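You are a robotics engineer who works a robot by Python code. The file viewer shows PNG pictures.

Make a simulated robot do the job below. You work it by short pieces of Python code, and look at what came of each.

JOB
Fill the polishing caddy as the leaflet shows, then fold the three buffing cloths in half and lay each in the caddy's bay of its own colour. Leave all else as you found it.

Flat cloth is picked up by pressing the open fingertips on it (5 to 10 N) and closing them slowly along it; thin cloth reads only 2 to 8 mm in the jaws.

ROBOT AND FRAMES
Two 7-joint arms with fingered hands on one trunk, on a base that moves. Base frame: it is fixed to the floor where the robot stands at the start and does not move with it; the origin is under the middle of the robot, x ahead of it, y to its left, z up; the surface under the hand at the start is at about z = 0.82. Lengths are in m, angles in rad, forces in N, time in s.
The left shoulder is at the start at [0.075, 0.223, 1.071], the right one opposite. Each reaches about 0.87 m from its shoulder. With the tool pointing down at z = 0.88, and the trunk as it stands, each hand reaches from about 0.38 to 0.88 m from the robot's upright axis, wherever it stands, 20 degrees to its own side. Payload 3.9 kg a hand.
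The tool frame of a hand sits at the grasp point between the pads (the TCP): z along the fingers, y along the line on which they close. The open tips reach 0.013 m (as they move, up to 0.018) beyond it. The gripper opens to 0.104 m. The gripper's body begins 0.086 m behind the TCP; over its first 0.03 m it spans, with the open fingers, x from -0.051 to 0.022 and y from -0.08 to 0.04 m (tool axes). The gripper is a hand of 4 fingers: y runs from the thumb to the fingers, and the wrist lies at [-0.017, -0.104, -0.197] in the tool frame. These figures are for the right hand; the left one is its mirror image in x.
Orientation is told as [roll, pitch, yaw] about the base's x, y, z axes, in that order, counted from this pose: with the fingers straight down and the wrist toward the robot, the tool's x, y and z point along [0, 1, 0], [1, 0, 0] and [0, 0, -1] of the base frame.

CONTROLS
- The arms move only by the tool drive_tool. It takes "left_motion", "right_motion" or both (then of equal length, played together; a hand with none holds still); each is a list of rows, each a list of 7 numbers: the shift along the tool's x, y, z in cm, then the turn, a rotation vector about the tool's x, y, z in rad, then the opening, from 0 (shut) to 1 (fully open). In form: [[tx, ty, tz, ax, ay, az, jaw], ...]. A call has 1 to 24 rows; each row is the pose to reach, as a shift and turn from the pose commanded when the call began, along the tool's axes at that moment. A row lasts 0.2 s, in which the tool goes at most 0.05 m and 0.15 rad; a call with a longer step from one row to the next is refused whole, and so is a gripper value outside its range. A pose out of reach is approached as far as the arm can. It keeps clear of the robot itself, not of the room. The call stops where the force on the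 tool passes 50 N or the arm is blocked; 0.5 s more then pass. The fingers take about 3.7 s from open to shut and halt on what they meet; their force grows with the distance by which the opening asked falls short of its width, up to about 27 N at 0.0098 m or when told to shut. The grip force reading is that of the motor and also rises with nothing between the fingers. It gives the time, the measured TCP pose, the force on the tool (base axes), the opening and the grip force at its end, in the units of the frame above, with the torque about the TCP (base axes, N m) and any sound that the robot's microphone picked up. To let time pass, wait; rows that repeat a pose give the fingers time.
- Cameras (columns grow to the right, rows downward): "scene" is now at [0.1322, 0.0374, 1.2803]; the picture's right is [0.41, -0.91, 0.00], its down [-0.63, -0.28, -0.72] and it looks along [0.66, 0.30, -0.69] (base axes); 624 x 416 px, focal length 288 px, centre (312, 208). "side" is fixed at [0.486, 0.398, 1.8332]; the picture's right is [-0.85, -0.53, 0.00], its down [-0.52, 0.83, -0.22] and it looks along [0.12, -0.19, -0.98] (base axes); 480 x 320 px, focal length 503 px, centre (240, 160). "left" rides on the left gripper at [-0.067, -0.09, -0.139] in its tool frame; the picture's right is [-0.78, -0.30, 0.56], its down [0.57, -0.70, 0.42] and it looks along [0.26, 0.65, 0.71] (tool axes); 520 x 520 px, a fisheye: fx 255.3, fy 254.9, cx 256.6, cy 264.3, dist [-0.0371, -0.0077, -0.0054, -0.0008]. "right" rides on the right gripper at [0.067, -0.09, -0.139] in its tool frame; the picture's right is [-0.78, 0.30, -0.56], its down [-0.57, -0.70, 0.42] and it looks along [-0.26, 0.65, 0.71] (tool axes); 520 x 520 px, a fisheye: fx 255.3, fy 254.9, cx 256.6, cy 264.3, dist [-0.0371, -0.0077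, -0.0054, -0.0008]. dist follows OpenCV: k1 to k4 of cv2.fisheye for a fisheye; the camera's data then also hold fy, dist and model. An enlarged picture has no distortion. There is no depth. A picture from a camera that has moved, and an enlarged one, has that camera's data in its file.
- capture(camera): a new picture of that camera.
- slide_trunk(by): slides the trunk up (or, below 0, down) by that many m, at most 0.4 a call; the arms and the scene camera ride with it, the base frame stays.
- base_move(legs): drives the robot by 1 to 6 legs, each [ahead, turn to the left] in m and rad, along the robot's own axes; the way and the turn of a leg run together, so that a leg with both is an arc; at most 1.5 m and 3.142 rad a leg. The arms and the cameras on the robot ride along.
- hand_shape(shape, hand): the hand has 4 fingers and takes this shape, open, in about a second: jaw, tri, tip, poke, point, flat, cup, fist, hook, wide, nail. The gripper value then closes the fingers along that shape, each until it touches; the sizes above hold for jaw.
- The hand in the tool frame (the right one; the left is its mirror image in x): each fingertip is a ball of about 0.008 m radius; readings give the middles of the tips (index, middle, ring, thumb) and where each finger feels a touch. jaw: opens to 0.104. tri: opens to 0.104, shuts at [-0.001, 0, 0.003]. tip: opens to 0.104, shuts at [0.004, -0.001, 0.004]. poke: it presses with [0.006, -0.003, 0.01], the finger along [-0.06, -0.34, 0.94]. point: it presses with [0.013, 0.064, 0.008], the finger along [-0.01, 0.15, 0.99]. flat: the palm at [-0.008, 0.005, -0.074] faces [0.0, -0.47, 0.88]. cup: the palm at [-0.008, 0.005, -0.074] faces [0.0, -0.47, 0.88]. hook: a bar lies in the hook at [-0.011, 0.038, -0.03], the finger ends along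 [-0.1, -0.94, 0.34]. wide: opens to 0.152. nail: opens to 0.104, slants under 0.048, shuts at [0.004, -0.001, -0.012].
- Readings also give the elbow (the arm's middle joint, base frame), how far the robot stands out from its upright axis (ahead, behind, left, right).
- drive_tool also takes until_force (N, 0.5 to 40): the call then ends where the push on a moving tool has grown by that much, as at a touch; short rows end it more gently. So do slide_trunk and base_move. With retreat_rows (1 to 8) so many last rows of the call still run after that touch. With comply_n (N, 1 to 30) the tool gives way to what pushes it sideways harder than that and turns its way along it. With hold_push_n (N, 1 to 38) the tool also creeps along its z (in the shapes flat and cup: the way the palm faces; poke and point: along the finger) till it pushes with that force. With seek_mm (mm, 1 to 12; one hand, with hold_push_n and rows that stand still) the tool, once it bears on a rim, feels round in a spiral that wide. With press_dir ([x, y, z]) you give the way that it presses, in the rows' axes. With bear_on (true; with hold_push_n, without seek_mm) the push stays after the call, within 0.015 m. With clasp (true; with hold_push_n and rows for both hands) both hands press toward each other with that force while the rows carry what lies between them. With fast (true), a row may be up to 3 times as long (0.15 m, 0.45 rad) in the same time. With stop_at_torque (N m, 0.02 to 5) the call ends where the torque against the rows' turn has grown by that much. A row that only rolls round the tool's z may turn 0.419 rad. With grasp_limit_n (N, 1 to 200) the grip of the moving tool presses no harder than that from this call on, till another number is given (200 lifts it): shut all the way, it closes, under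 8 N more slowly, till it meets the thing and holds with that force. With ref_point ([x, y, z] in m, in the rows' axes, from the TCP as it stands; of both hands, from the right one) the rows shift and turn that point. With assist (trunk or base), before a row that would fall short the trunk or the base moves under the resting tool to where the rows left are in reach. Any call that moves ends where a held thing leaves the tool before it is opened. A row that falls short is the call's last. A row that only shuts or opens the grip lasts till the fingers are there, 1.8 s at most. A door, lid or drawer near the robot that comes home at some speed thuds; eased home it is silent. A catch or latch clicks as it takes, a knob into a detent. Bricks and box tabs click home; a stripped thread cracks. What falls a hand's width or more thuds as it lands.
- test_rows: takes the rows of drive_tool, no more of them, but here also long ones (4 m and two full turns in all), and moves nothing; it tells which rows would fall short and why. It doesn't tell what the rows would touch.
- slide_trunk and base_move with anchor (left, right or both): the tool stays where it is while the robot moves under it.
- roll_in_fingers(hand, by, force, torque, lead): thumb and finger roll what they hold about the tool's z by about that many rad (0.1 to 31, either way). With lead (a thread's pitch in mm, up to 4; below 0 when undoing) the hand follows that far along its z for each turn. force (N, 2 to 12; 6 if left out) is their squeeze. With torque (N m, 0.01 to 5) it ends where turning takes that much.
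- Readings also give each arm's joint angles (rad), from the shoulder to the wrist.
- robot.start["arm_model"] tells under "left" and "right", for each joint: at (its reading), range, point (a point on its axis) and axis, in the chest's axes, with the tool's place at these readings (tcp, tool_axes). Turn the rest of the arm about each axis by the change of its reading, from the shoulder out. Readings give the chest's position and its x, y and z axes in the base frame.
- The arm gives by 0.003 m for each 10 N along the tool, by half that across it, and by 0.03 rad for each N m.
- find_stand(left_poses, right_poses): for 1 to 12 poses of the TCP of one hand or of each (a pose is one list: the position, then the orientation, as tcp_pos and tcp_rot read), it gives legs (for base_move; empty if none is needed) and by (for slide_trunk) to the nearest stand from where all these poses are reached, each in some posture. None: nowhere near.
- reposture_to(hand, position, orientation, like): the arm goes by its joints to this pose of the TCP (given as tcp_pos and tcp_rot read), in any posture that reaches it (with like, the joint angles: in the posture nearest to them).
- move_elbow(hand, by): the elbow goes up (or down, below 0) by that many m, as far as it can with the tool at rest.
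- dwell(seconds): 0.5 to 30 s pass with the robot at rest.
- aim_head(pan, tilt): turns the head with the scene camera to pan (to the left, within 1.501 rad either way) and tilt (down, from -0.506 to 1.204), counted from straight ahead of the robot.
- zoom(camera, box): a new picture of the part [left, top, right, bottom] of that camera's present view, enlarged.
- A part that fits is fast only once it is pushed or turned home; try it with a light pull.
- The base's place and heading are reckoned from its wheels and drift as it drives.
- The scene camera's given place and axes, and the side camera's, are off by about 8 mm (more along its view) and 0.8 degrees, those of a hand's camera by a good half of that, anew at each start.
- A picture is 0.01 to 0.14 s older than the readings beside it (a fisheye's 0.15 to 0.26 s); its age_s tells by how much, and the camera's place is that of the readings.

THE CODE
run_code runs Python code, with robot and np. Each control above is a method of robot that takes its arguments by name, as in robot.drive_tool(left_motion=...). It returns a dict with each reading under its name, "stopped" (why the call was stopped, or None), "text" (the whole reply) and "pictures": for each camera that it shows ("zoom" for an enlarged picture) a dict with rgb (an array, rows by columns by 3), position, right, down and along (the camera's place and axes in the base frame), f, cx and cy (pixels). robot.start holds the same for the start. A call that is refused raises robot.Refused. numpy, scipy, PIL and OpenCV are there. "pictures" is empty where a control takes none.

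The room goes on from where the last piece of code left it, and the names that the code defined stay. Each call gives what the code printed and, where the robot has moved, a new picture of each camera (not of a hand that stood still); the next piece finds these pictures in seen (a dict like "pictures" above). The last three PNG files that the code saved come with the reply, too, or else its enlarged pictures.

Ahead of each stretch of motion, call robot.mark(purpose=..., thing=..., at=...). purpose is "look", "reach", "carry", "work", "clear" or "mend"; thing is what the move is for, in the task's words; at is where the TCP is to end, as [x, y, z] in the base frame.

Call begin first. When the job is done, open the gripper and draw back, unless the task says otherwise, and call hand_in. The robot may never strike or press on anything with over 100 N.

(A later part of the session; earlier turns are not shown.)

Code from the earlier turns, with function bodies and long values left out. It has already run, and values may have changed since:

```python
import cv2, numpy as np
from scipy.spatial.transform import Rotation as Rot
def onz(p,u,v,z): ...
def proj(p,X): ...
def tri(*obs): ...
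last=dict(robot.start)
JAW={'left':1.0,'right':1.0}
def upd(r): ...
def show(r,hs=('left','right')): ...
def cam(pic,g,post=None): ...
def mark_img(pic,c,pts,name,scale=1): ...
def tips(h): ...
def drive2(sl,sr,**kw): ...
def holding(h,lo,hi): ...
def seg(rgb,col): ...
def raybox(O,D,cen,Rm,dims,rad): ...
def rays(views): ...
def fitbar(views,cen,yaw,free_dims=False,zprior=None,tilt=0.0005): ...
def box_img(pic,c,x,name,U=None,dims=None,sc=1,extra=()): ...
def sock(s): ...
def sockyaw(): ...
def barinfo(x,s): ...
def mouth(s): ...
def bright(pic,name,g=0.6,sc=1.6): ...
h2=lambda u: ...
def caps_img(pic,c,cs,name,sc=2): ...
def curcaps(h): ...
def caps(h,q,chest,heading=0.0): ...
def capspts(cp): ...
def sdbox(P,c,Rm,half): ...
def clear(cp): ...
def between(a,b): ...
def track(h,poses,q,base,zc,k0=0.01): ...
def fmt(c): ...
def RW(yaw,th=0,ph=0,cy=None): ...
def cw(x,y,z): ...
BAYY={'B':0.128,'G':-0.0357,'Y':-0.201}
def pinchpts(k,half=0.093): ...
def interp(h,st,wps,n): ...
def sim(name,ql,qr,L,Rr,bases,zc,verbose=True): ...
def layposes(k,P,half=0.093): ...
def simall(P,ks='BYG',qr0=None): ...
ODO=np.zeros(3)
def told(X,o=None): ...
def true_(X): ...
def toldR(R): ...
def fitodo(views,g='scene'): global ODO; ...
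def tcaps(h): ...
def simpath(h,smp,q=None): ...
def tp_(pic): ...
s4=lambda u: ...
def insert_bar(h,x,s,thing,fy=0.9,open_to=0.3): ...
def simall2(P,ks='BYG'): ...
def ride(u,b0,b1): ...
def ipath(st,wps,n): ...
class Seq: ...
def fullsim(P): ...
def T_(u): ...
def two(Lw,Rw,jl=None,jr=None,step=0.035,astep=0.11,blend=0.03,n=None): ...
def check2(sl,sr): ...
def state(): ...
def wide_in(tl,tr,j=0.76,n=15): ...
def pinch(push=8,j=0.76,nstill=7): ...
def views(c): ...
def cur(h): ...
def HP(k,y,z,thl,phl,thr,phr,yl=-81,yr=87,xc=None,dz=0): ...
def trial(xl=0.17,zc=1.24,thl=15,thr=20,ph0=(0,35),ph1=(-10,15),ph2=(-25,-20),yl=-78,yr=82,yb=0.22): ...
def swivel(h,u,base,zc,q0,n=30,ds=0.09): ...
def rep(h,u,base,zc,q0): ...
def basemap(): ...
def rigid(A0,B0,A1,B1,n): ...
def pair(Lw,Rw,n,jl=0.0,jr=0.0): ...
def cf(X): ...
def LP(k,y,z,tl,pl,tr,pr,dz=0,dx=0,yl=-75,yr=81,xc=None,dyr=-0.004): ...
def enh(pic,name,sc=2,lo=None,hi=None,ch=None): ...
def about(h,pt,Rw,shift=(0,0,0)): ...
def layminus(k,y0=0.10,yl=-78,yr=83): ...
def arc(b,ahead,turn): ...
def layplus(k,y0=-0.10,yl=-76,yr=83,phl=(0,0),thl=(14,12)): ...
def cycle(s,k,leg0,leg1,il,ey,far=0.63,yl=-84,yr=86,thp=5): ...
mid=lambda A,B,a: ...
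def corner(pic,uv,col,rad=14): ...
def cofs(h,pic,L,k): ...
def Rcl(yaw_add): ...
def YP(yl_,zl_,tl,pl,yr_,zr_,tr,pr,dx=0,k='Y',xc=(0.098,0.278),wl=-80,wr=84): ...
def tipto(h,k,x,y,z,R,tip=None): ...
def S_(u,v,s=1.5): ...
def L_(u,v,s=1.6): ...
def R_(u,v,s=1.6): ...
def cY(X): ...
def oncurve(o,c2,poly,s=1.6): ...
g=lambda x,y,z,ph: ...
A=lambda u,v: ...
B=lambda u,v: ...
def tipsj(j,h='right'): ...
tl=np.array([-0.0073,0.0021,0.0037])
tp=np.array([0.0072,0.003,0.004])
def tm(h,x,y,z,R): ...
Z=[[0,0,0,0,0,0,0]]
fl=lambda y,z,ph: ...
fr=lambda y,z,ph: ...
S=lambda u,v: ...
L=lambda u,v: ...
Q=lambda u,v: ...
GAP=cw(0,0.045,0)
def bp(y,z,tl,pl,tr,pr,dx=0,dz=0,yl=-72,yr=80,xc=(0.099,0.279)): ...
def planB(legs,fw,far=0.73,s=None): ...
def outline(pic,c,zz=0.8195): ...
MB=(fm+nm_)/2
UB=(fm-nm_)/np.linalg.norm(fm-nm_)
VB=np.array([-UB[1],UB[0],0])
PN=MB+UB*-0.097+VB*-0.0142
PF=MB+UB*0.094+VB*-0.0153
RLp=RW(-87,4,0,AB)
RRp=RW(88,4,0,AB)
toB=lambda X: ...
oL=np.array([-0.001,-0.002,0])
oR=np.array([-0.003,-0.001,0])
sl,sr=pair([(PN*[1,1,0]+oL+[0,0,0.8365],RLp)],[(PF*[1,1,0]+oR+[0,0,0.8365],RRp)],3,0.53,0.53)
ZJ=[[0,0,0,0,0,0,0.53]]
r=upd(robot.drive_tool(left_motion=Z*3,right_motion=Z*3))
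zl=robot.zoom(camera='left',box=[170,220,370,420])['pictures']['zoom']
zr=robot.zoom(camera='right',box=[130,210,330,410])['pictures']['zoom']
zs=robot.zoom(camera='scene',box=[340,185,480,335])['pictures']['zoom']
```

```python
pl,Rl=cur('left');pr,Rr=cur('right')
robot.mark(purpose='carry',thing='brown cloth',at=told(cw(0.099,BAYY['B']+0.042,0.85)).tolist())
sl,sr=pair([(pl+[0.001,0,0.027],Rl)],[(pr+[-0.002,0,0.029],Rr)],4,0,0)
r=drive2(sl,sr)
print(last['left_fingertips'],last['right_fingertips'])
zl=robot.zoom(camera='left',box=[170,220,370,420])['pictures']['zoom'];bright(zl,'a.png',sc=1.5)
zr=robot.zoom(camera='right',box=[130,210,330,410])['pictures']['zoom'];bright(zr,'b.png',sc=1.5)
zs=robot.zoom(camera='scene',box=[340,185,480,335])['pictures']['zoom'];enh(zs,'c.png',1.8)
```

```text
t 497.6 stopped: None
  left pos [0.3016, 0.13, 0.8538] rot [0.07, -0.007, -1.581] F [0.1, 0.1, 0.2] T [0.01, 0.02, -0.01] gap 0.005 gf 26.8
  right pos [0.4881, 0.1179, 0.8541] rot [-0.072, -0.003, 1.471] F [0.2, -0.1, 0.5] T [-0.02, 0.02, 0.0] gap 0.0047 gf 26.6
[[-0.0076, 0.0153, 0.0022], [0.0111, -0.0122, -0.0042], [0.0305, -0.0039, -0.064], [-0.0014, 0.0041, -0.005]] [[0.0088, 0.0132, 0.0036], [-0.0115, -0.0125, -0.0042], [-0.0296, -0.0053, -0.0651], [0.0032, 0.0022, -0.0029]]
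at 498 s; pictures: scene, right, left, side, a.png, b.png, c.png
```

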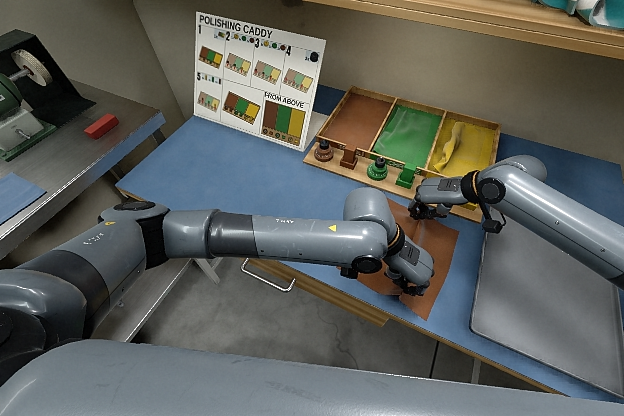

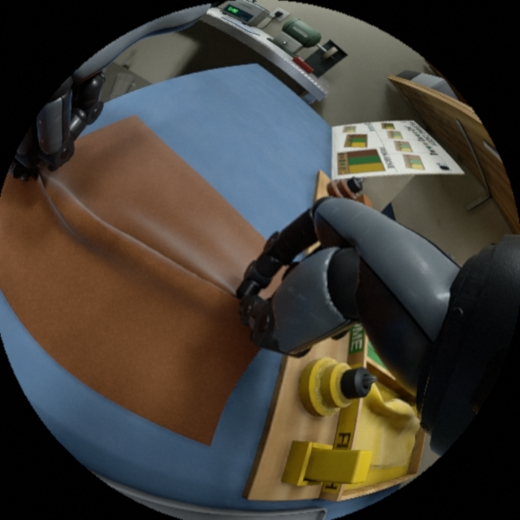

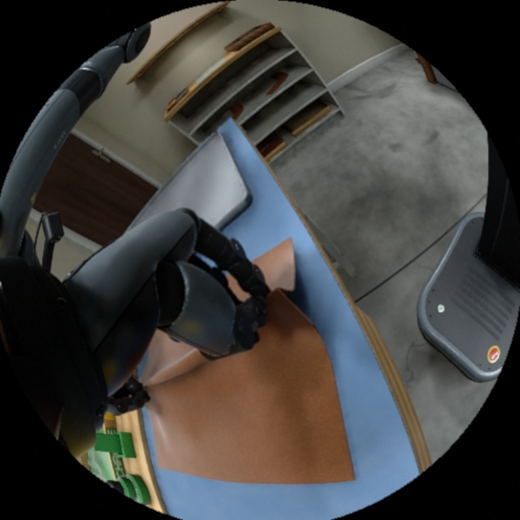

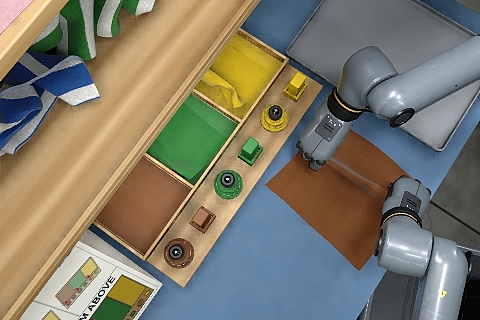

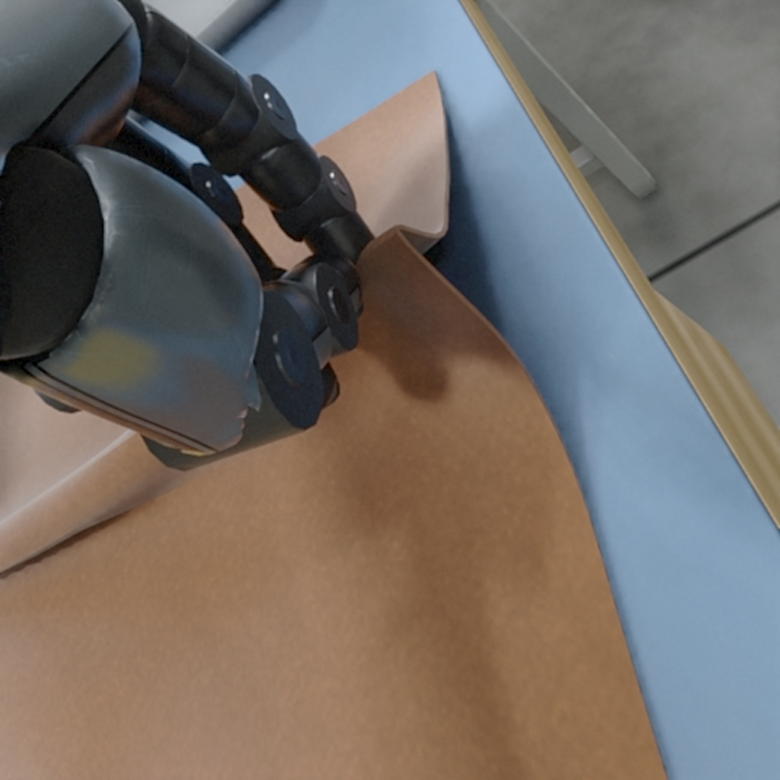

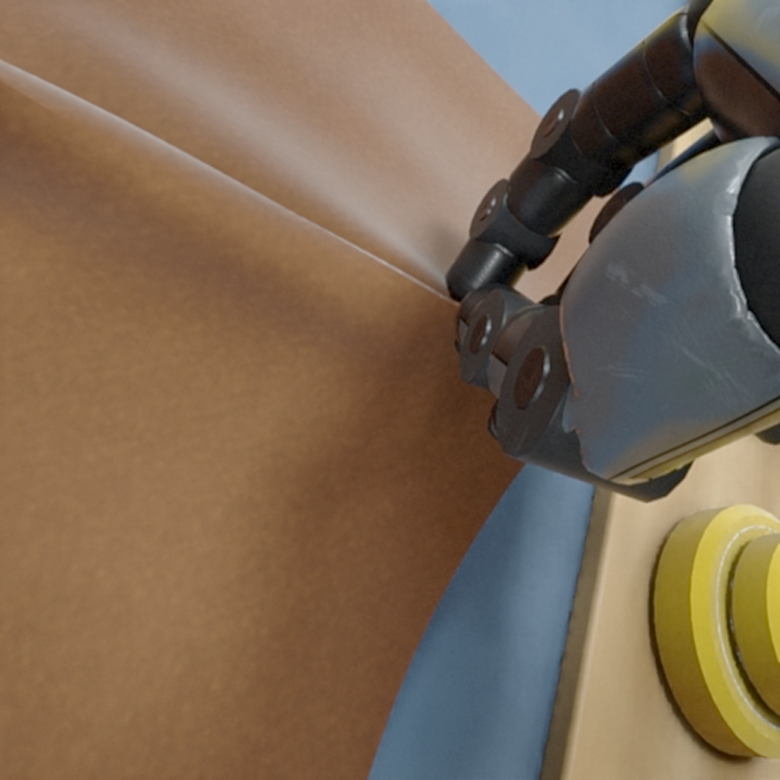

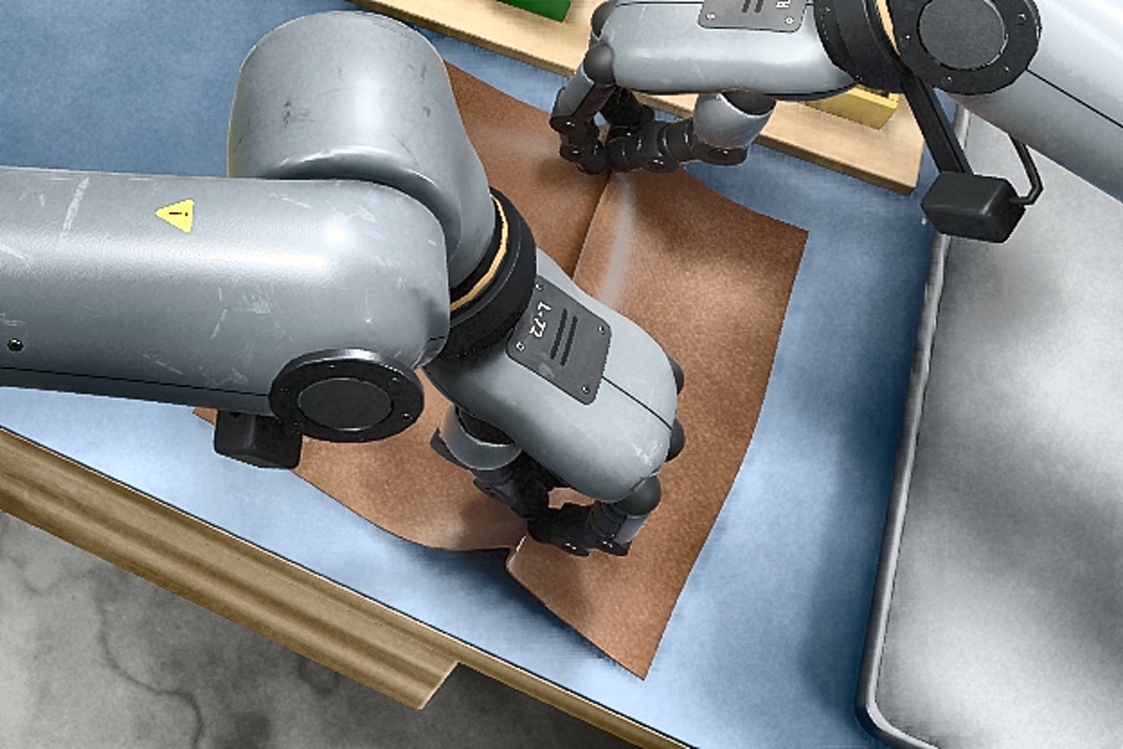

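```python
def bp(y,z,tl,pl,tr,pr,dx=0,dz=0,yl=-74,yr=82,xc=(0.099,0.28)):
    return (cw(xc[0]+dx,BAYY['B']+y,z),RW(yl,tl,pl)),(cw(xc[1]+dx,BAYY['B']+y-0.003,z+dz),RW(yr,tr,pr))
b0=basemap();FW=0.262;b1=arc(b0,FW,0);h_=b1[2];u=np.array([np.cos(h_),np.sin(h_),0]);print(b0,b1)
far=0.735
F_=GAP+u*(far-GAP[0])/u[0];N_=F_-0.181*u
cl=ride((N_+[0,0,0.99],RW(-80,14,0,h_)),b1,b0);cr=ride((F_+[0,0,0.982],RW(81,21,34,h_)),b1,b0);print(cl[0],cr[0])
pl,Rl=cur('left');pr,Rr=cur('right')
m1=((pl+[0.003,0.002,0.06],mid(Rl,cl[1],0.15)),(pr+[0.0,0.002,0.06],mid(Rr,cr[1],0.15)))
m2=((pl+[0.007,0.018,0.108],mid(Rl,cl[1],0.45)),(pr+[0.003,0.026,0.104],mid(Rr,cr[1],0.45)))
Lq,Rq=rigid(m2[0],m2[1],cl,cr,4)
Lw=[m1[0],m2[0]]+Lq;Rw=[m1[1],m2[1]]+Rq
print([round(np.linalg.norm(a[0]-b[0]),4) for a,b in zip(Lw,Rw)])
s=Seq(1.243);s.arms('lift',Lw,Rw);s.q();s.base('fwd',b1)
i0=bp(-0.074,0.975,25,2,21,36,0,-0.002)
Lp,Rp_=rigid(s.L,s.R,i0[0],i0[1],5);s.arms(' in',Lp,Rp_,8);s.q()
lay=[bp(-0.068,0.953,23,4,20,32),bp(-0.03,0.924,21,10,18,25),bp(0.008,0.89,19,16,17,17),bp(0.032,0.866,18,20,16,12),bp(0.042,0.85,18,22,15,10)]
s.arms(' lay',[u[0] for u in lay],[u[1] for u in lay],10);s.q()
sl,sr=pair(Lw,Rw,16,0,0);check2(sl,sr)
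```

```text
(np.float64(-0.07611440970891892), np.float64(0.16257232064557425), np.float64(0.302980418803696)) (np.float64(0.17395187631518838), np.float64(0.24074426314484554), np.float64(0.302980418803696))
[0.3122 0.2193 0.99  ] [0.4849 0.2734 0.982 ]
[np.float64(0.1839), np.float64(0.1827), np.float64(0.1823), np.float64(0.182), np.float64(0.1816), np.float64(0.1812)]
lift     err 0.000 0.000 marg 0.09 0.48 
       [ 0.7   0.74 -1.08  2.42  0.66 -1.2   0.16] [ 0.36  0.86 -0.47  1.94  1.75 -0.65 -1.04]
fwd      err 0.000 0.000 marg 0.09 0.57 Rshelf 0.024(j6)
 in      err 0.000 0.000 marg 0.14 0.61 Lshelf 0.034(j6) Rshelf 0.026(j6)
       [ 0.84  0.65 -1.01  1.98  0.95 -0.9  -0.44] [ 0.47  0.75 -0.4   1.59  1.67 -0.56 -1.02]
 lay     err 0.000 0.000 marg 0.56 0.81 Lshelf 0.036(j6) Lleaf 0.019(flange) Lrow 0.033(palm1) Lwalls -0.002(fing) Rshelf 0.046(j6) Rwalls 0.005(thumb) LR 0.050(palm2/cam)
       [ 0.84  0.69 -1.18  1.76  0.89 -0.96 -0.59] [ 0.88  0.41 -0.83  1.03  1.22 -0.62 -0.7 ]
model    err 0.000 0.000 marg 0.09 0.47 Rrow 0.058(palm2)
      [ 0.69  0.72 -1.07  2.42  0.65 -1.21  0.15] [ 0.35  0.86 -0.46  1.94  1.75 -0.66 -1.04]
16 every row is in reach
at 498 s; pictures: scene, side
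```

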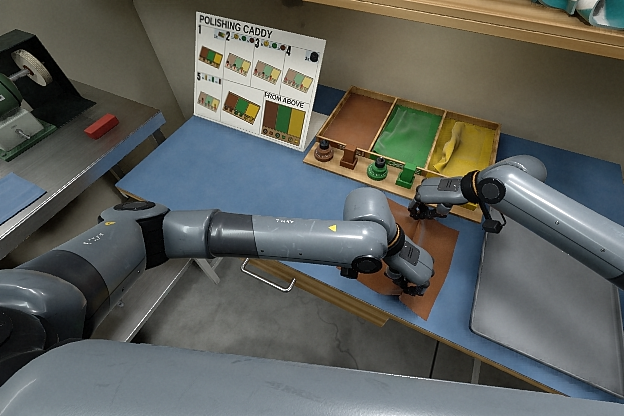

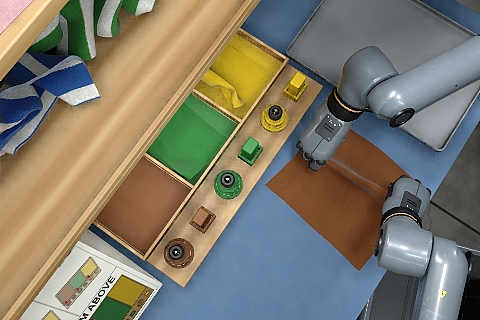

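```python
v=np.array([-u[1],u[0],0])
cl=ride((N_+0.007*v+[0,0,0.99],RW(-80,14,0,h_)),b1,b0);cr=ride((F_-0.012*v+[0,0,0.982],RW(81,21,34,h_)),b1,b0)
Lq,Rq=rigid(m2[0],m2[1],cl,cr,4)
Lw=[m1[0],m2[0]]+Lq;Rw=[m1[1],m2[1]]+Rq
sl,sr=pair(Lw,Rw,16,0,0)
r=drive2(sl,sr)
print(last['left_fingertips'],last['right_fingertips'])
zs=robot.zoom(camera='scene',box=[280,110,450,290])['pictures']['zoom'];enh(zs,'c.png',1.8)
pL=robot.capture(camera='left')['pictures']['left'];pR=robot.capture(camera='right')['pictures']['right']
bright(pL,'a.png',sc=1.8);bright(pR,'b.png',sc=1.8)
```

```text
t 500.2 stopped: stopped in row 11 (right hand): the held thing left the tool; the commanded pose is now the measured one
  left pos [0.311, 0.1765, 0.9733] rot [0.181, -0.019, -1.276] F [0.3, 0.4, 0.2] T [-0.02, 0.06, -0.04] gap 0.0043 gf 0.0
  right pos [0.4924, 0.187, 0.9677] rot [-0.171, -0.428, 1.581] F [-0.1, 0.9, -0.1] T [-0.06, -0.04, -0.03] gap 0.0 gf 0.0
[[-0.008, 0.0115, 0.0019], [0.012, -0.0104, -0.0031], [0.029, -0.0045, -0.0624], [-0.0014, 0.0041, -0.005]] [[0.0075, 0.0115, 0.0043], [-0.0108, -0.0007, 0.0027], [-0.0299, -0.0064, -0.0547], [0.0023, -0.0053, 0.0015]]
at 501 s; pictures: scene, right, left, side, c.png, a.png, b.png
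```

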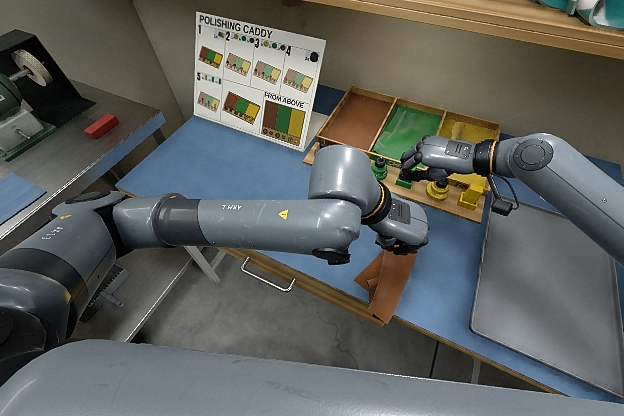

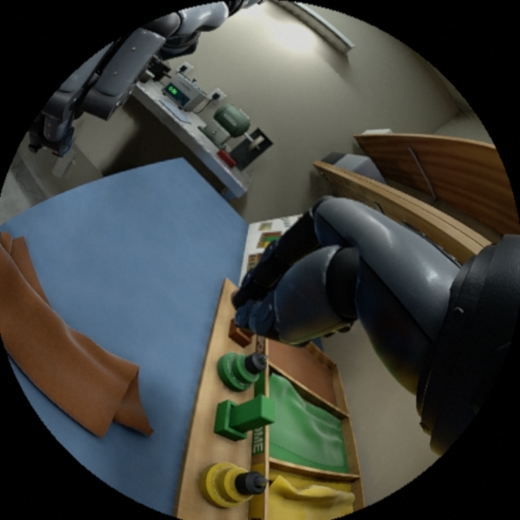

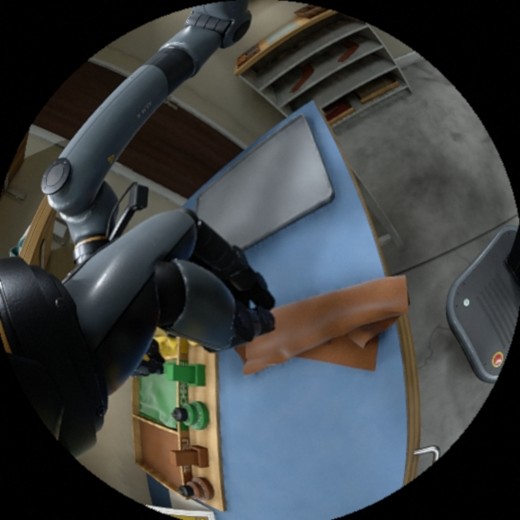

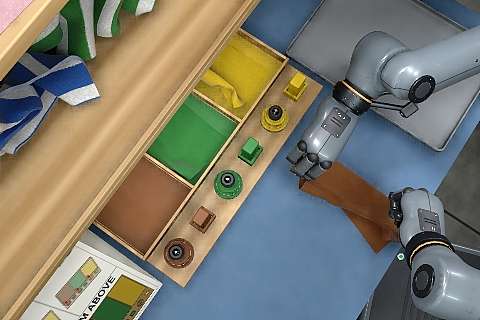

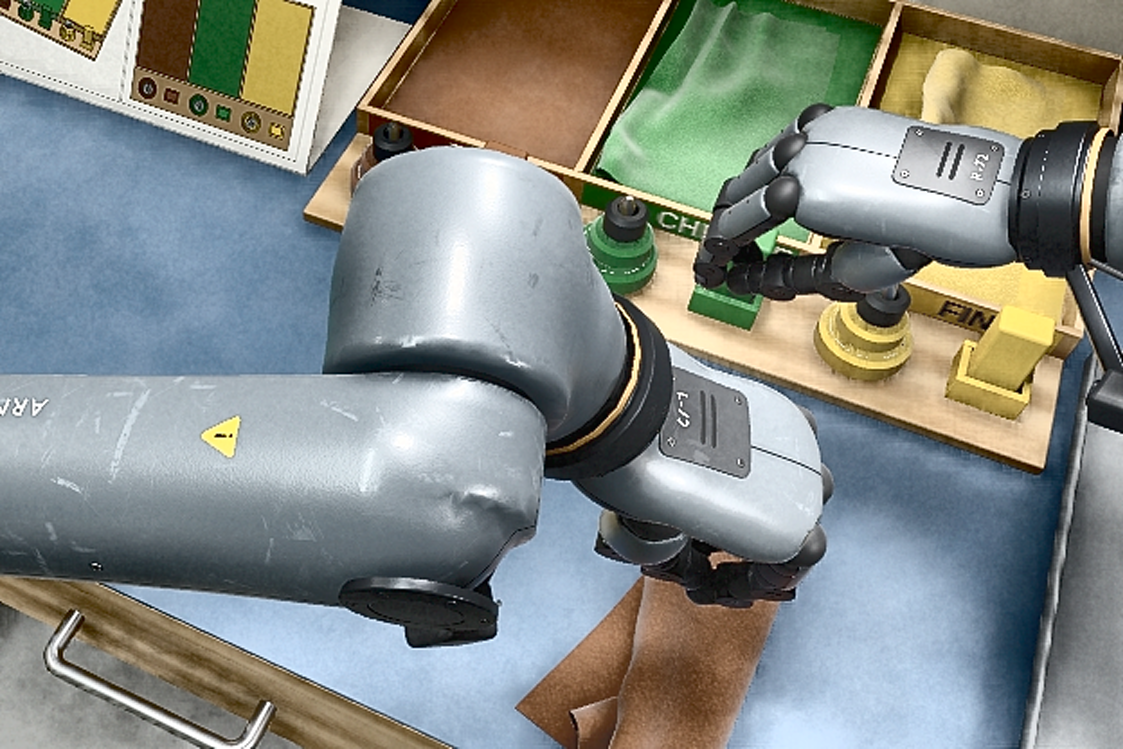

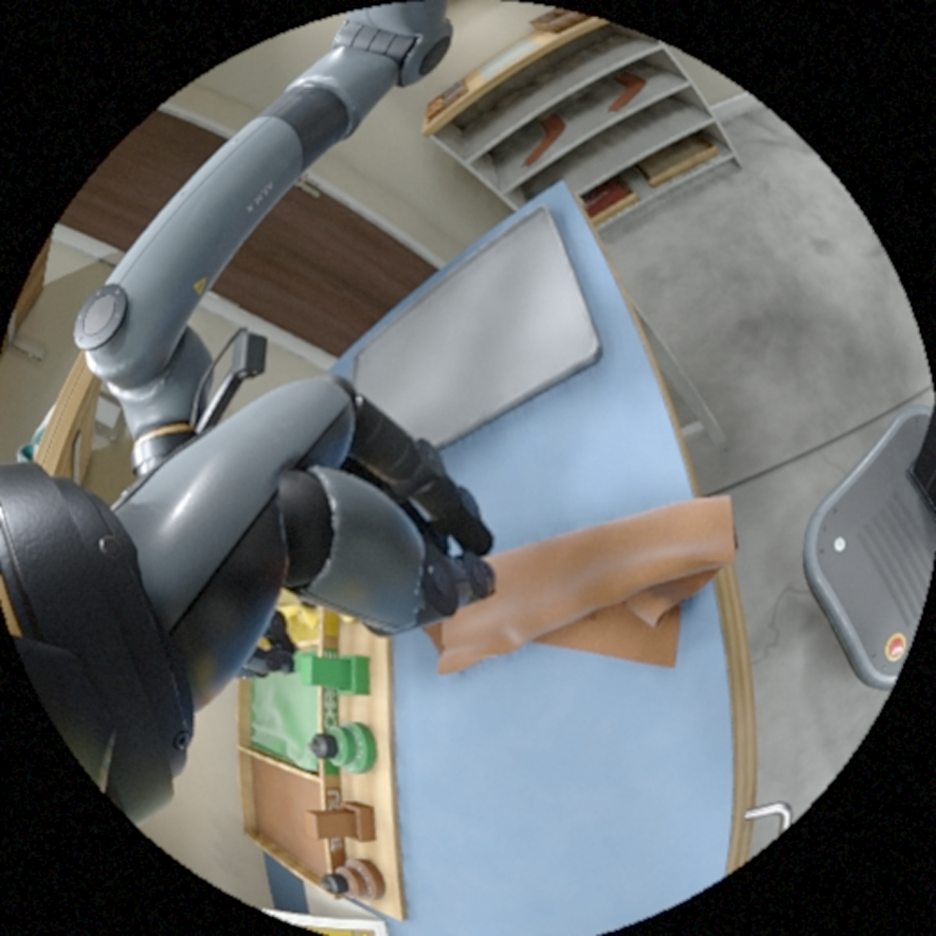

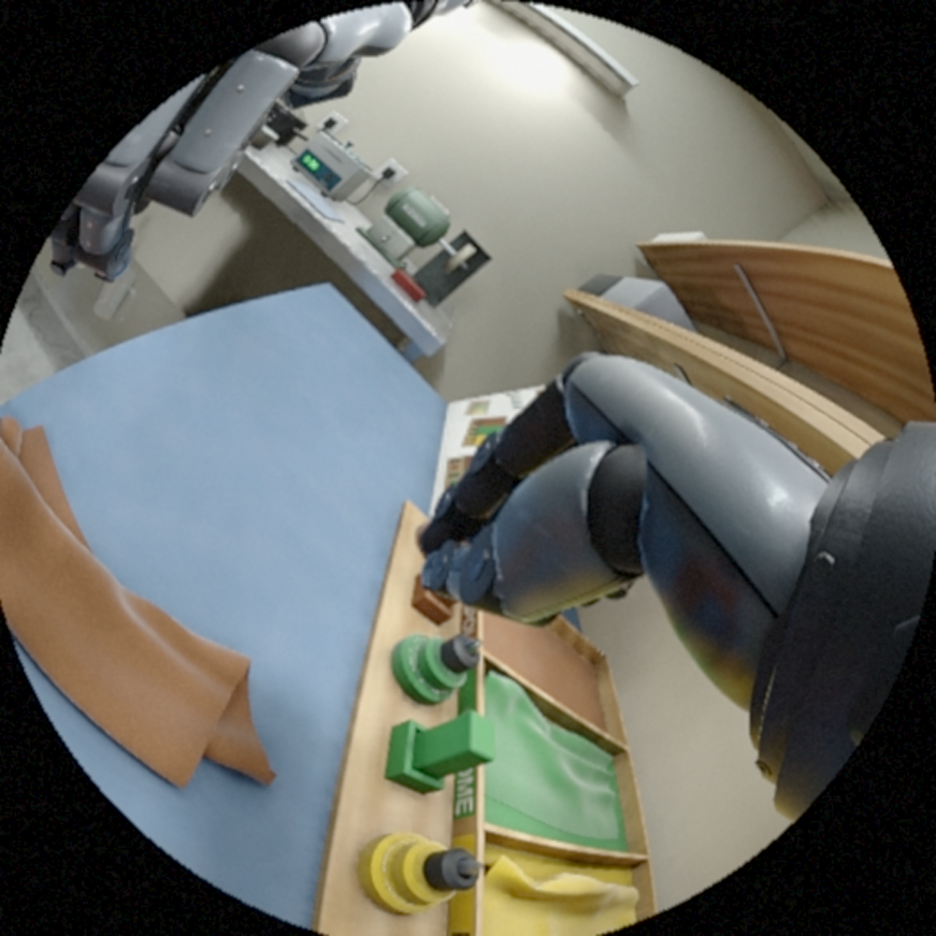

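```python
zl=robot.zoom(camera='left',box=[225,235,425,420])['pictures']['zoom'];enh(zl,'a.png',2.2)
zr=robot.zoom(camera='right',box=[0,220,200,460])['pictures']['zoom'];enh(zr,'b.png',2)
zs=robot.zoom(camera='scene',box=[340,225,440,335])['pictures']['zoom'];enh(zs,'c.png',2)
print(r['text'][:300])
```

```text
t: 500.2
left_tcp_pos: [0.311, 0.1765, 0.9733]
left_tcp_rot: [0.181, -0.019, -1.276]
left_force: [0.3, 0.4, 0.2]
left_ft_torque: [-0.02, 0.06, -0.04]
left_finger_gap: 0.0043
left_grasp_force: 0.0
left_shape: tri
left_fingertips: [[-0.008, 0.0115, 0.0019], [0.012, -0.0104, -0.0031], [0.029, -0.0045,
at 501 s; pictures: a.png, b.png, c.png
```

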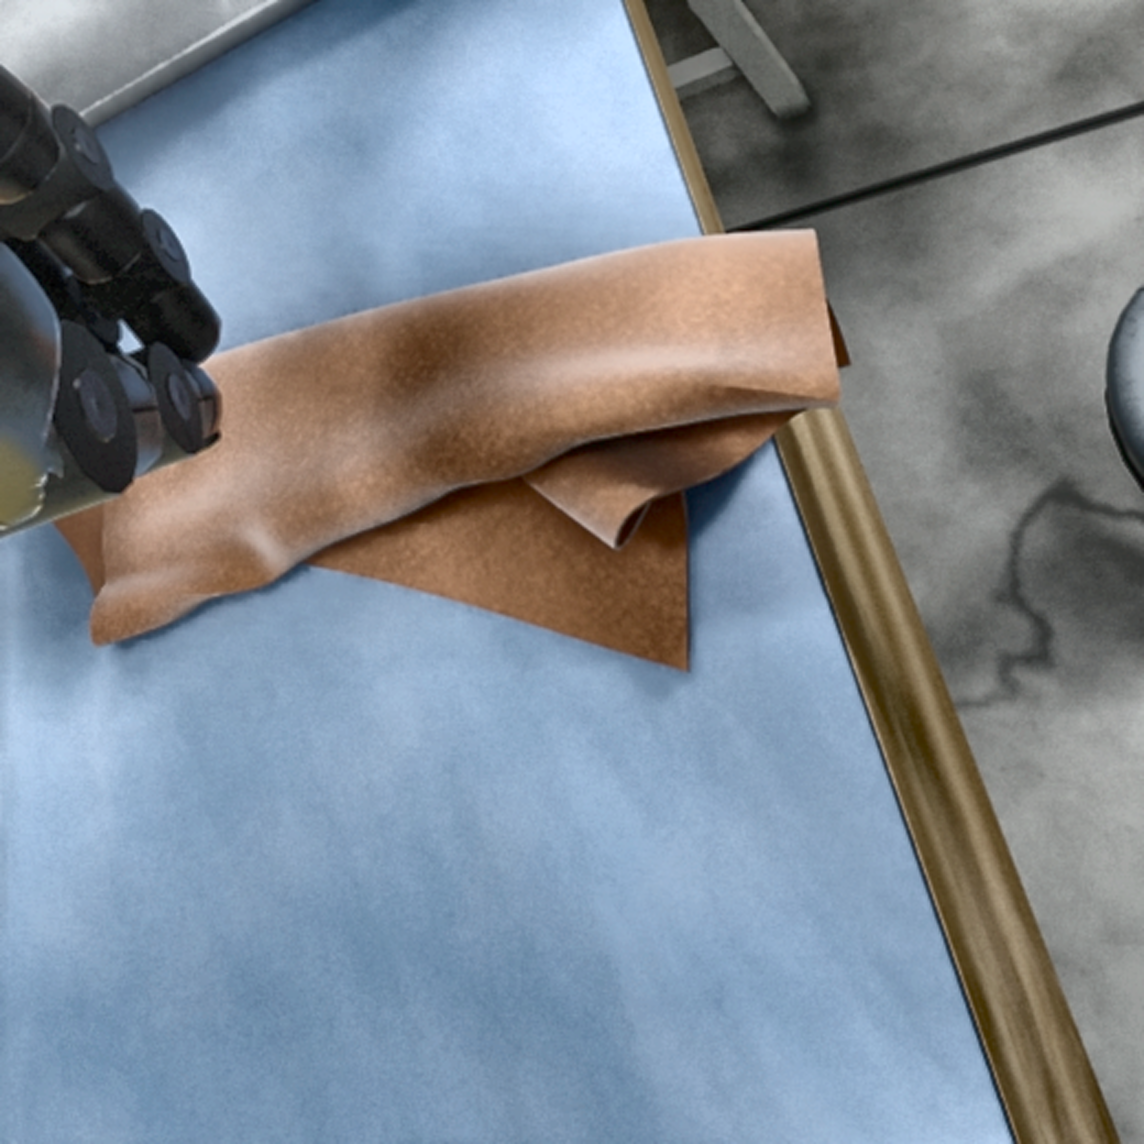

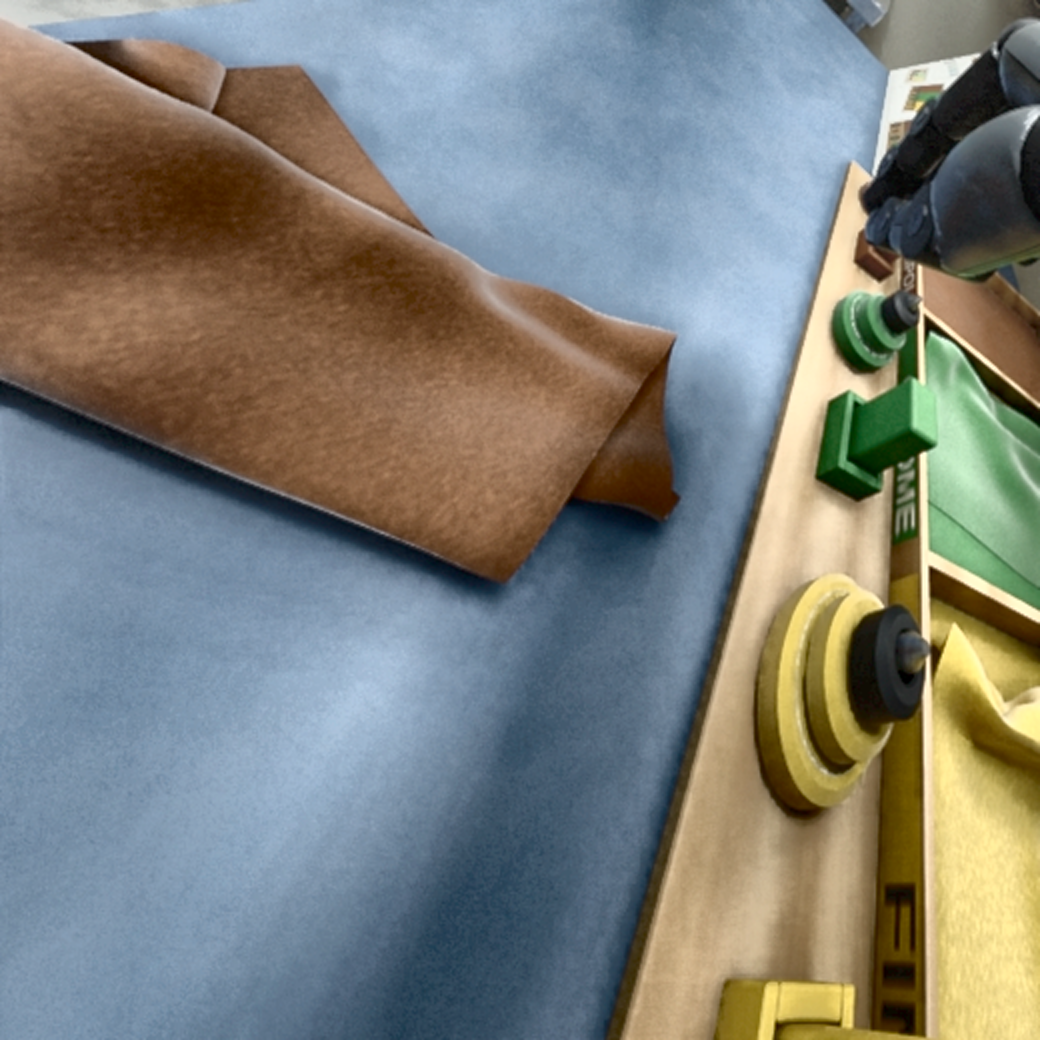

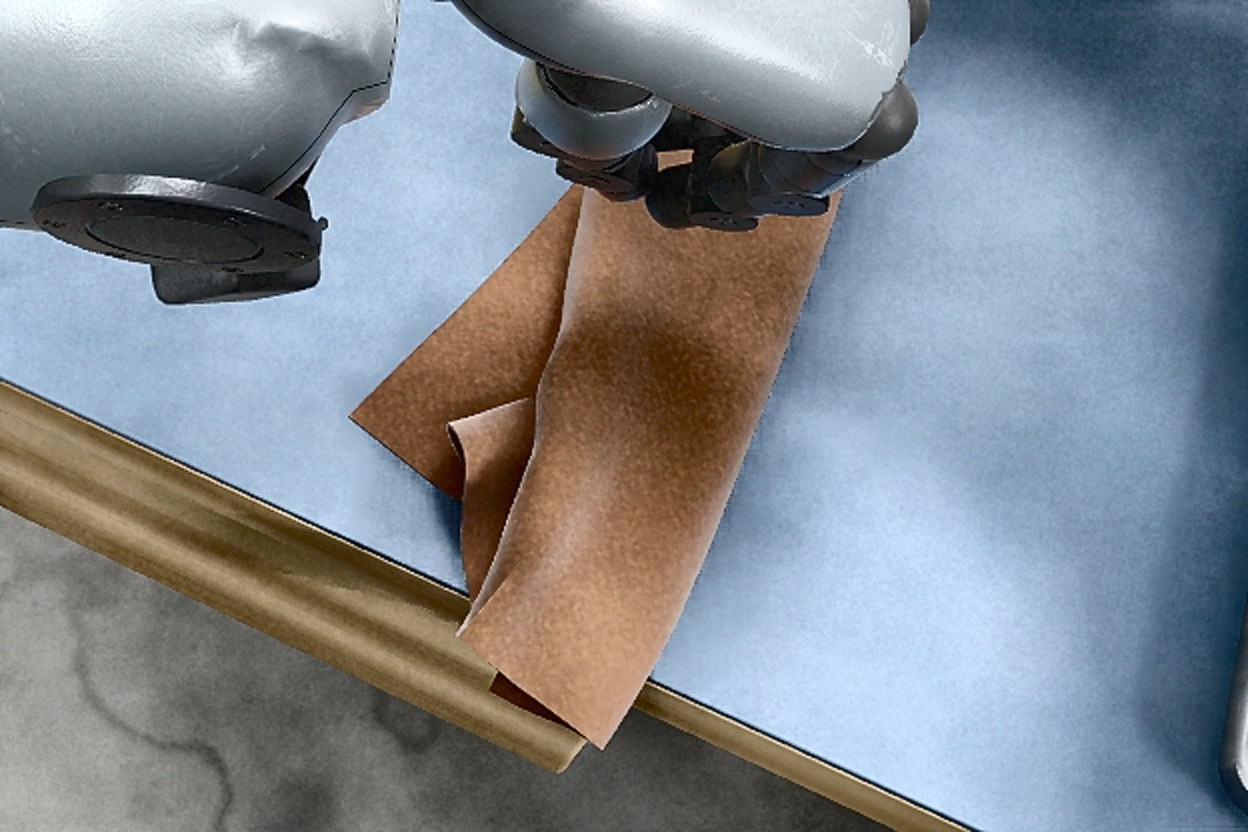

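```python
zq=robot.zoom(camera='side',box=[290,150,410,265])['pictures']['zoom'];enh(zq,'a.png',2.5)
```

```text
at 501 s; pictures: a.png
```

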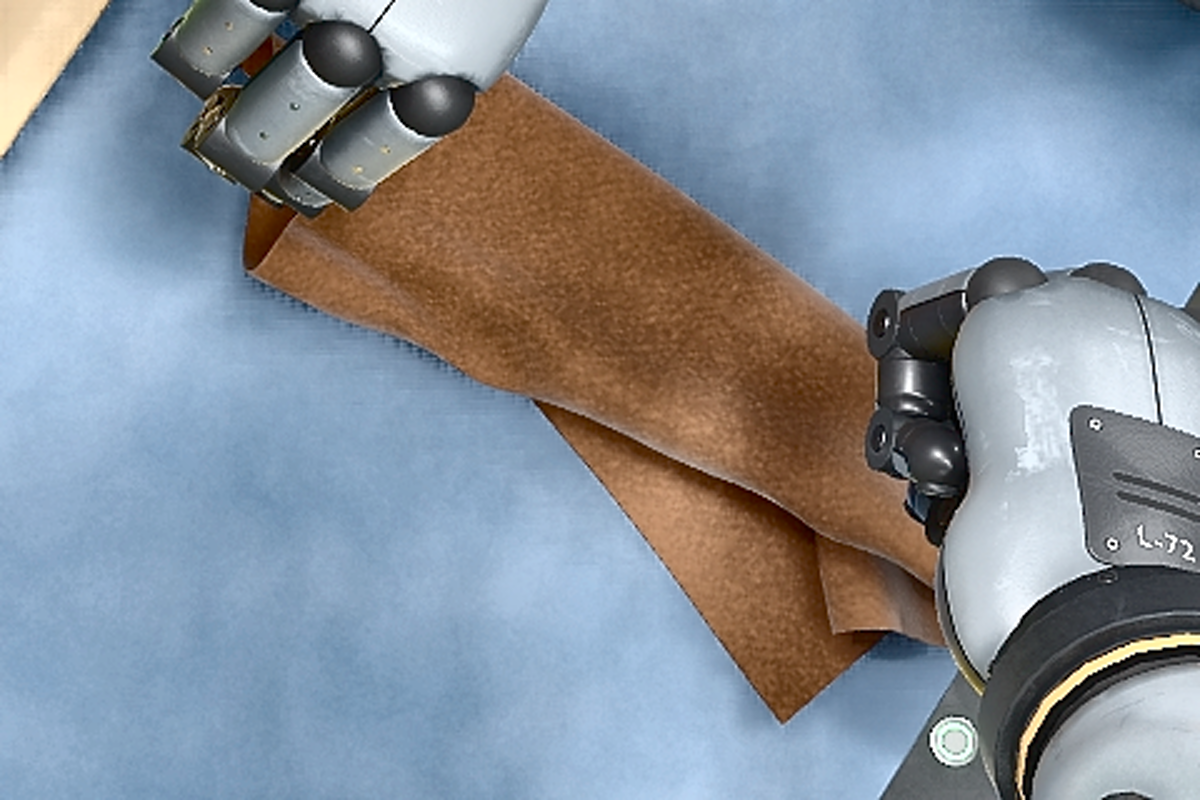

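```python
cl_=cam(zl,'left');cr_=cam(zr,'right');cs_=cam(zs,'scene');cq_=cam(zq,'side')
def sidecam(c):
    c=dict(c);Rz=Rot.from_euler('z',ODO[2]).as_matrix()
    c['position']=told(c['position'])
    for k in('right','down','along'):c[k]=Rz@np.array(c[k])
    return c
cq_=sidecam(cq_)
L=lambda u,v:(cl_,u/2.2,v/2.2);Q=lambda u,v:(cr_,u/2,v/2);S=lambda u,v:(cs_,u/2,v/2);D_=lambda u,v:(cq_,u/2.5,v/2.5)
KP={}
for nm,o in dict(A=(L(838,400),S(457,635)),B=(L(815,230),S(603,750)),C=(L(618,547),S(448,423),D_(833,634),Q(225,67)),D=(L(688,670),S(349,416),D_(785,723),Q(302,66)),E=(L(93,643),D_(246,268),Q(675,335)),I=(L(850,365),S(490,690))).items():
    X,res=tri(*o);KP[nm]=true_(X);print(nm,np.round(true_(X),4),res)
def oncurve2(o,c2,poly,s,zs_=np.arange(0.816,0.87,0.0005)):
    P=np.array(poly,float)/s;best=None
    for z in zs_:
        X=onz(*o,z);u=proj(c2,X)
        dm=min(np.linalg.norm(u-(a+(b-a)*np.clip((u-a)@(b-a)/((b-a)@(b-a)),0,1))) for a,b in zip(P[:-1],P[1:]))
        if best is None or dm<best[0]:best=(dm,X)
    return np.round(true_(best[1]),4),round(best[0],1)
cre=[(838,403),(780,412),(680,428),(580,446),(525,476),(450,490),(380,525),(310,560),(270,585),(210,597),(150,628),(93,645)]
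for uv in [(480,595),(505,530),(535,450),(540,385),(560,330),(570,260),(581,190)]: print('crease',oncurve2(S(*uv),cl_,cre,2.2))
cre2=[(246,268),(330,312),(400,338),(480,382),(535,399),(640,443),(760,493),(830,538),(935,585)]
for uv in cre[4:]: print('crease2',oncurve2(L(*uv),cq_,cre2,2.5))
for nm,uv,z_ in [('G',(507,584),0.823),('f1',(680,497),0.823),('f2',(665,520),0.822),('f3',(575,497),0.822),('edge',(250,490),0.823),('edge',(0,385),0.823)]: print(nm,np.round(true_(onz(*Q(*uv),z_)),4))
```

```text
A [0.2254 0.178  0.8428] [0.0005 0.0005]
B [0.218  0.1321 0.8234] [0.0001 0.0001]
C [0.283  0.1984 0.8379] [0.0004 0.0002 0.0041 0.004 ]
D [0.2802 0.2254 0.8225] [0.0005 0.0005 0.003  0.0033]
E [0.4744 0.197  0.832 ] [0.002  0.0038 0.0053]
I [0.2242 0.1637 0.8133] [0.0004 0.0004]
crease (array([0.24  , 0.1756, 0.8365]), np.float64(0.1))
crease (array([0.259 , 0.1747, 0.8395]), np.float64(0.1))
crease (array([0.2833, 0.1737, 0.8425]), np.float64(0.0))
crease (array([0.3018, 0.1779, 0.844 ]), np.float64(0.1))
crease (array([0.3195, 0.1774, 0.846 ]), np.float64(0.0))
crease (array([0.3452, 0.1805, 0.84  ]), np.float64(0.1))
crease (array([0.3739, 0.1835, 0.8315]), np.float64(0.1))
crease2 (array([0.2967, 0.1793, 0.8495]), np.float64(0.0))
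crease2 (array([0.3229, 0.1759, 0.8395]), np.float64(1.7))
crease2 (array([0.3463, 0.181 , 0.8405]), np.float64(0.0))
crease2 (array([0.3799, 0.1841, 0.8295]), np.float64(0.0))
crease2 (array([0.4023, 0.1876, 0.822 ]), np.float64(0.0))
crease2 (array([0.4007, 0.1933, 0.855 ]), np.float64(0.0))
crease2 (array([0.4504, 0.1948, 0.83  ]), np.float64(0.0))
crease2 (array([0.4779, 0.1971, 0.8315]), np.float64(0.0))
G [0.4615 0.1051 0.823 ]
f1 [0.5075 0.1414 0.823 ]
f2 [0.5053 0.1331 0.822 ]
f3 [0.4673 0.1302 0.822 ]
edge [0.3881 0.109  0.823 ]
edge [0.3337 0.1137 0.823 ]
at 501 s; pictures: none, as the robot has not moved
```

```python
def tq(h,x,y,z,R):
    t=tl if h=='left' else tp
    return (np.array([x,y,z])-R@t,R)
RL=RW(-80,10,-4);RRr=RW(84,10,2)
pl,Rl=cur('left');pr,Rr=cur('right')
Lw=[tq('left',0.308,0.2,0.93,mid(Rl,RL,0.6)),tq('left',0.307,0.206,0.87,RL),tq('left',0.307,0.206,0.835,RL)]
Rw=[tq('right',0.455,0.135,0.925,mid(Rr,RRr,0.6)),tq('right',0.432,0.117,0.87,RRr),tq('right',0.432,0.117,0.836,RRr)]
sl,sr=pair(Lw,Rw,14,0,0)
sl=[(p,R,0.2 if i<4 else 0.0) for i,(p,R,j) in enumerate(sl)]
ok=check2(sl,sr)
mark_img(zl,cl_,[told([0.307,0.206,0.82]),told([0.432,0.117,0.823])],'a.png',1.6)
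mark_img(zr,cr_,[told([0.307,0.206,0.82]),told([0.432,0.117,0.823])],'b.png',1.6)
```

```text
model    err 0.000 0.000 marg 0.20 0.31 
      [ 0.62  0.7  -1.22  2.07  0.96 -0.8  -0.46] [ 0.12  1.16 -0.64  2.13  1.05 -0.68 -0.42]
14 every row is in reach
at 501 s; pictures: scene, side, a.png, b.png
```

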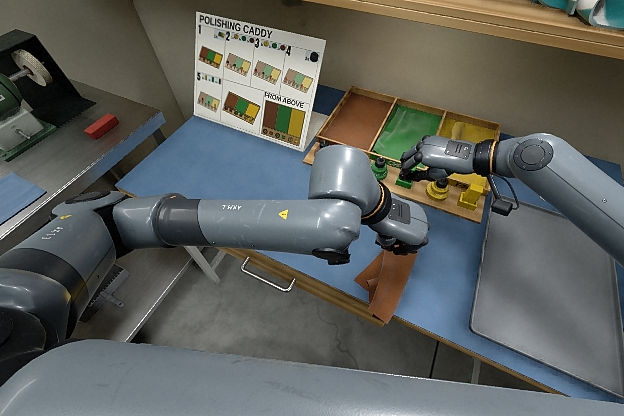

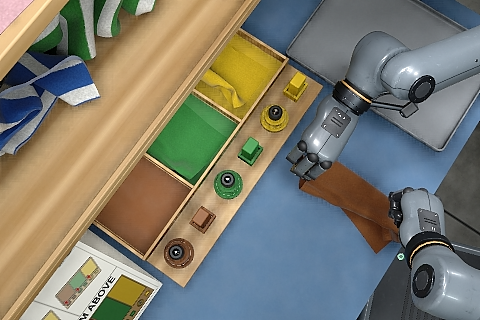

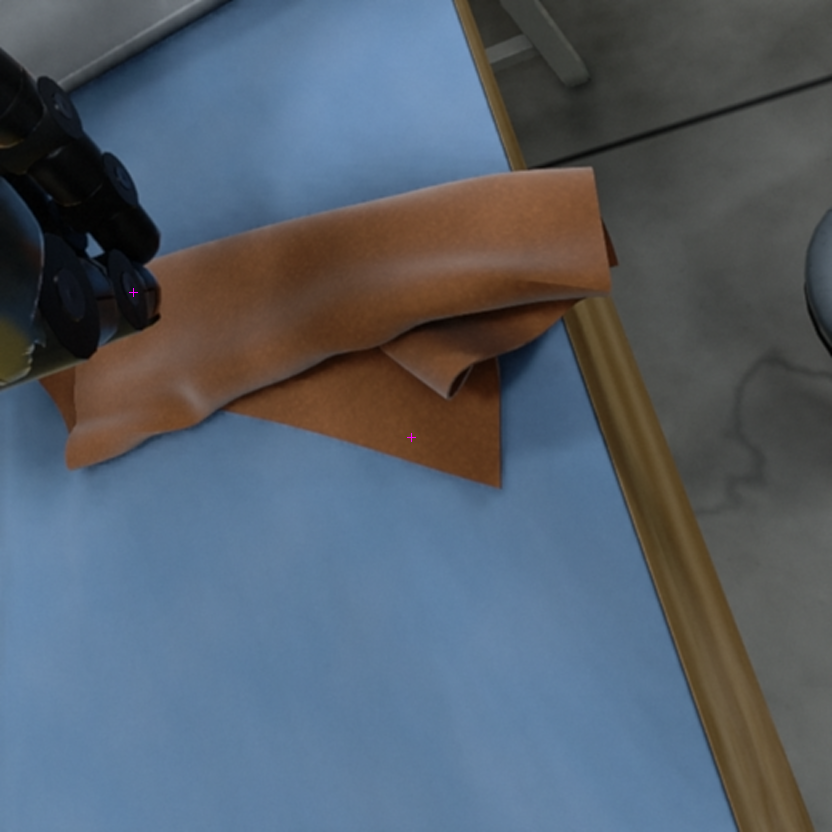

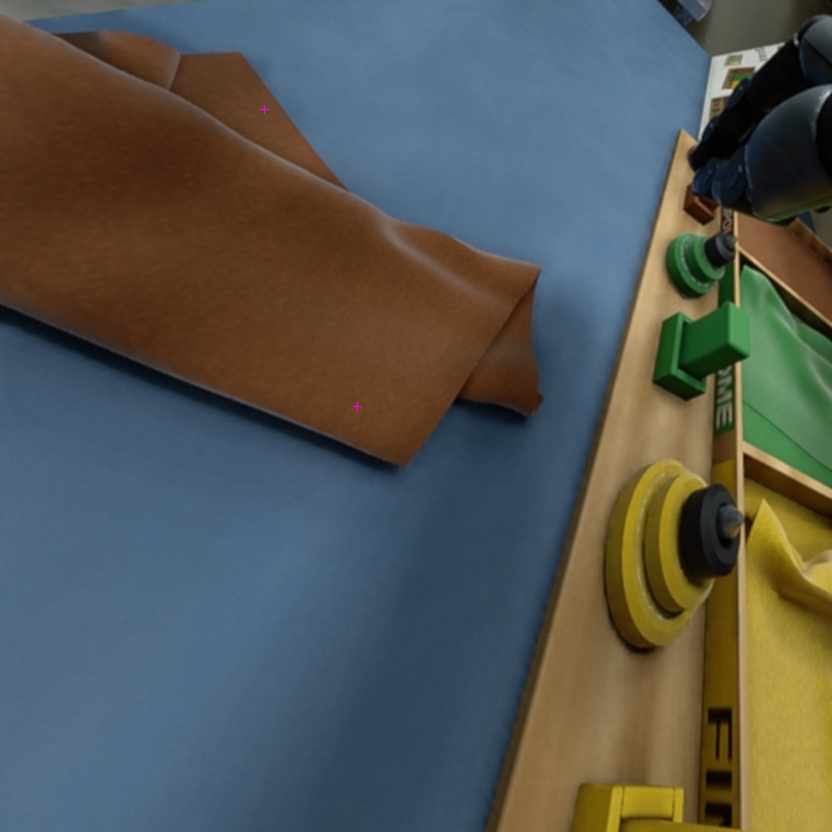

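```python
robot.mark(purpose='mend',thing='brown cloth',at=sl[-1][0].tolist())
r=drive2(sl,sr)
r=upd(robot.drive_tool(left_motion=Z*8,right_motion=Z*8,hold_push_n=4));show(r)
print(np.round(true_(tips('left')[0]),4),np.round(true_(tips('right')[0]),4),last['left_fingertips'])
zl=robot.zoom(camera='left',box=[160,180,400,420])['pictures']['zoom'];bright(zl,'a.png',sc=1.5)
zr=robot.zoom(camera='right',box=[60,150,330,420])['pictures']['zoom'];bright(zr,'b.png',sc=1.5)
```

```text
t 504.1 stopped: None
  left pos [0.3184, 0.2076, 0.8395] rot [0.162, -0.101, -1.459] F [0.0, 0.2, 0.4] T [0.04, 0.02, -0.01] gap 0.0 gf 3.2
  right pos [0.4414, 0.1087, 0.8406] rot [-0.169, -0.057, 1.409] F [0.3, 0.2, 0.5] T [-0.07, 0.02, 0.02] gap 0.0 gf 27.0
t 506.3 stopped: None
  left pos [0.3191, 0.2063, 0.8315] rot [0.16, -0.103, -1.459] F [-1.4, -0.6, 3.6] T [0.01, 0.06, -0.02] gap 0.0 gf 27.1
  right pos [0.4424, 0.1084, 0.8321] rot [-0.171, -0.058, 1.408] F [0.1, 0.0, 0.9] T [-0.05, 0.02, 0.01] gap 0.0 gf 27.1
[0.3085 0.2045 0.8267] [0.4339 0.1199 0.8279] [[-0.0068, 0.002, 0.004], [0.0108, -0.0001, 0.0022], [0.031, -0.0054, -0.0628], [0.001, -0.0037, 0.0022]]
at 507 s; pictures: scene, right, left, side, a.png, b.png
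```

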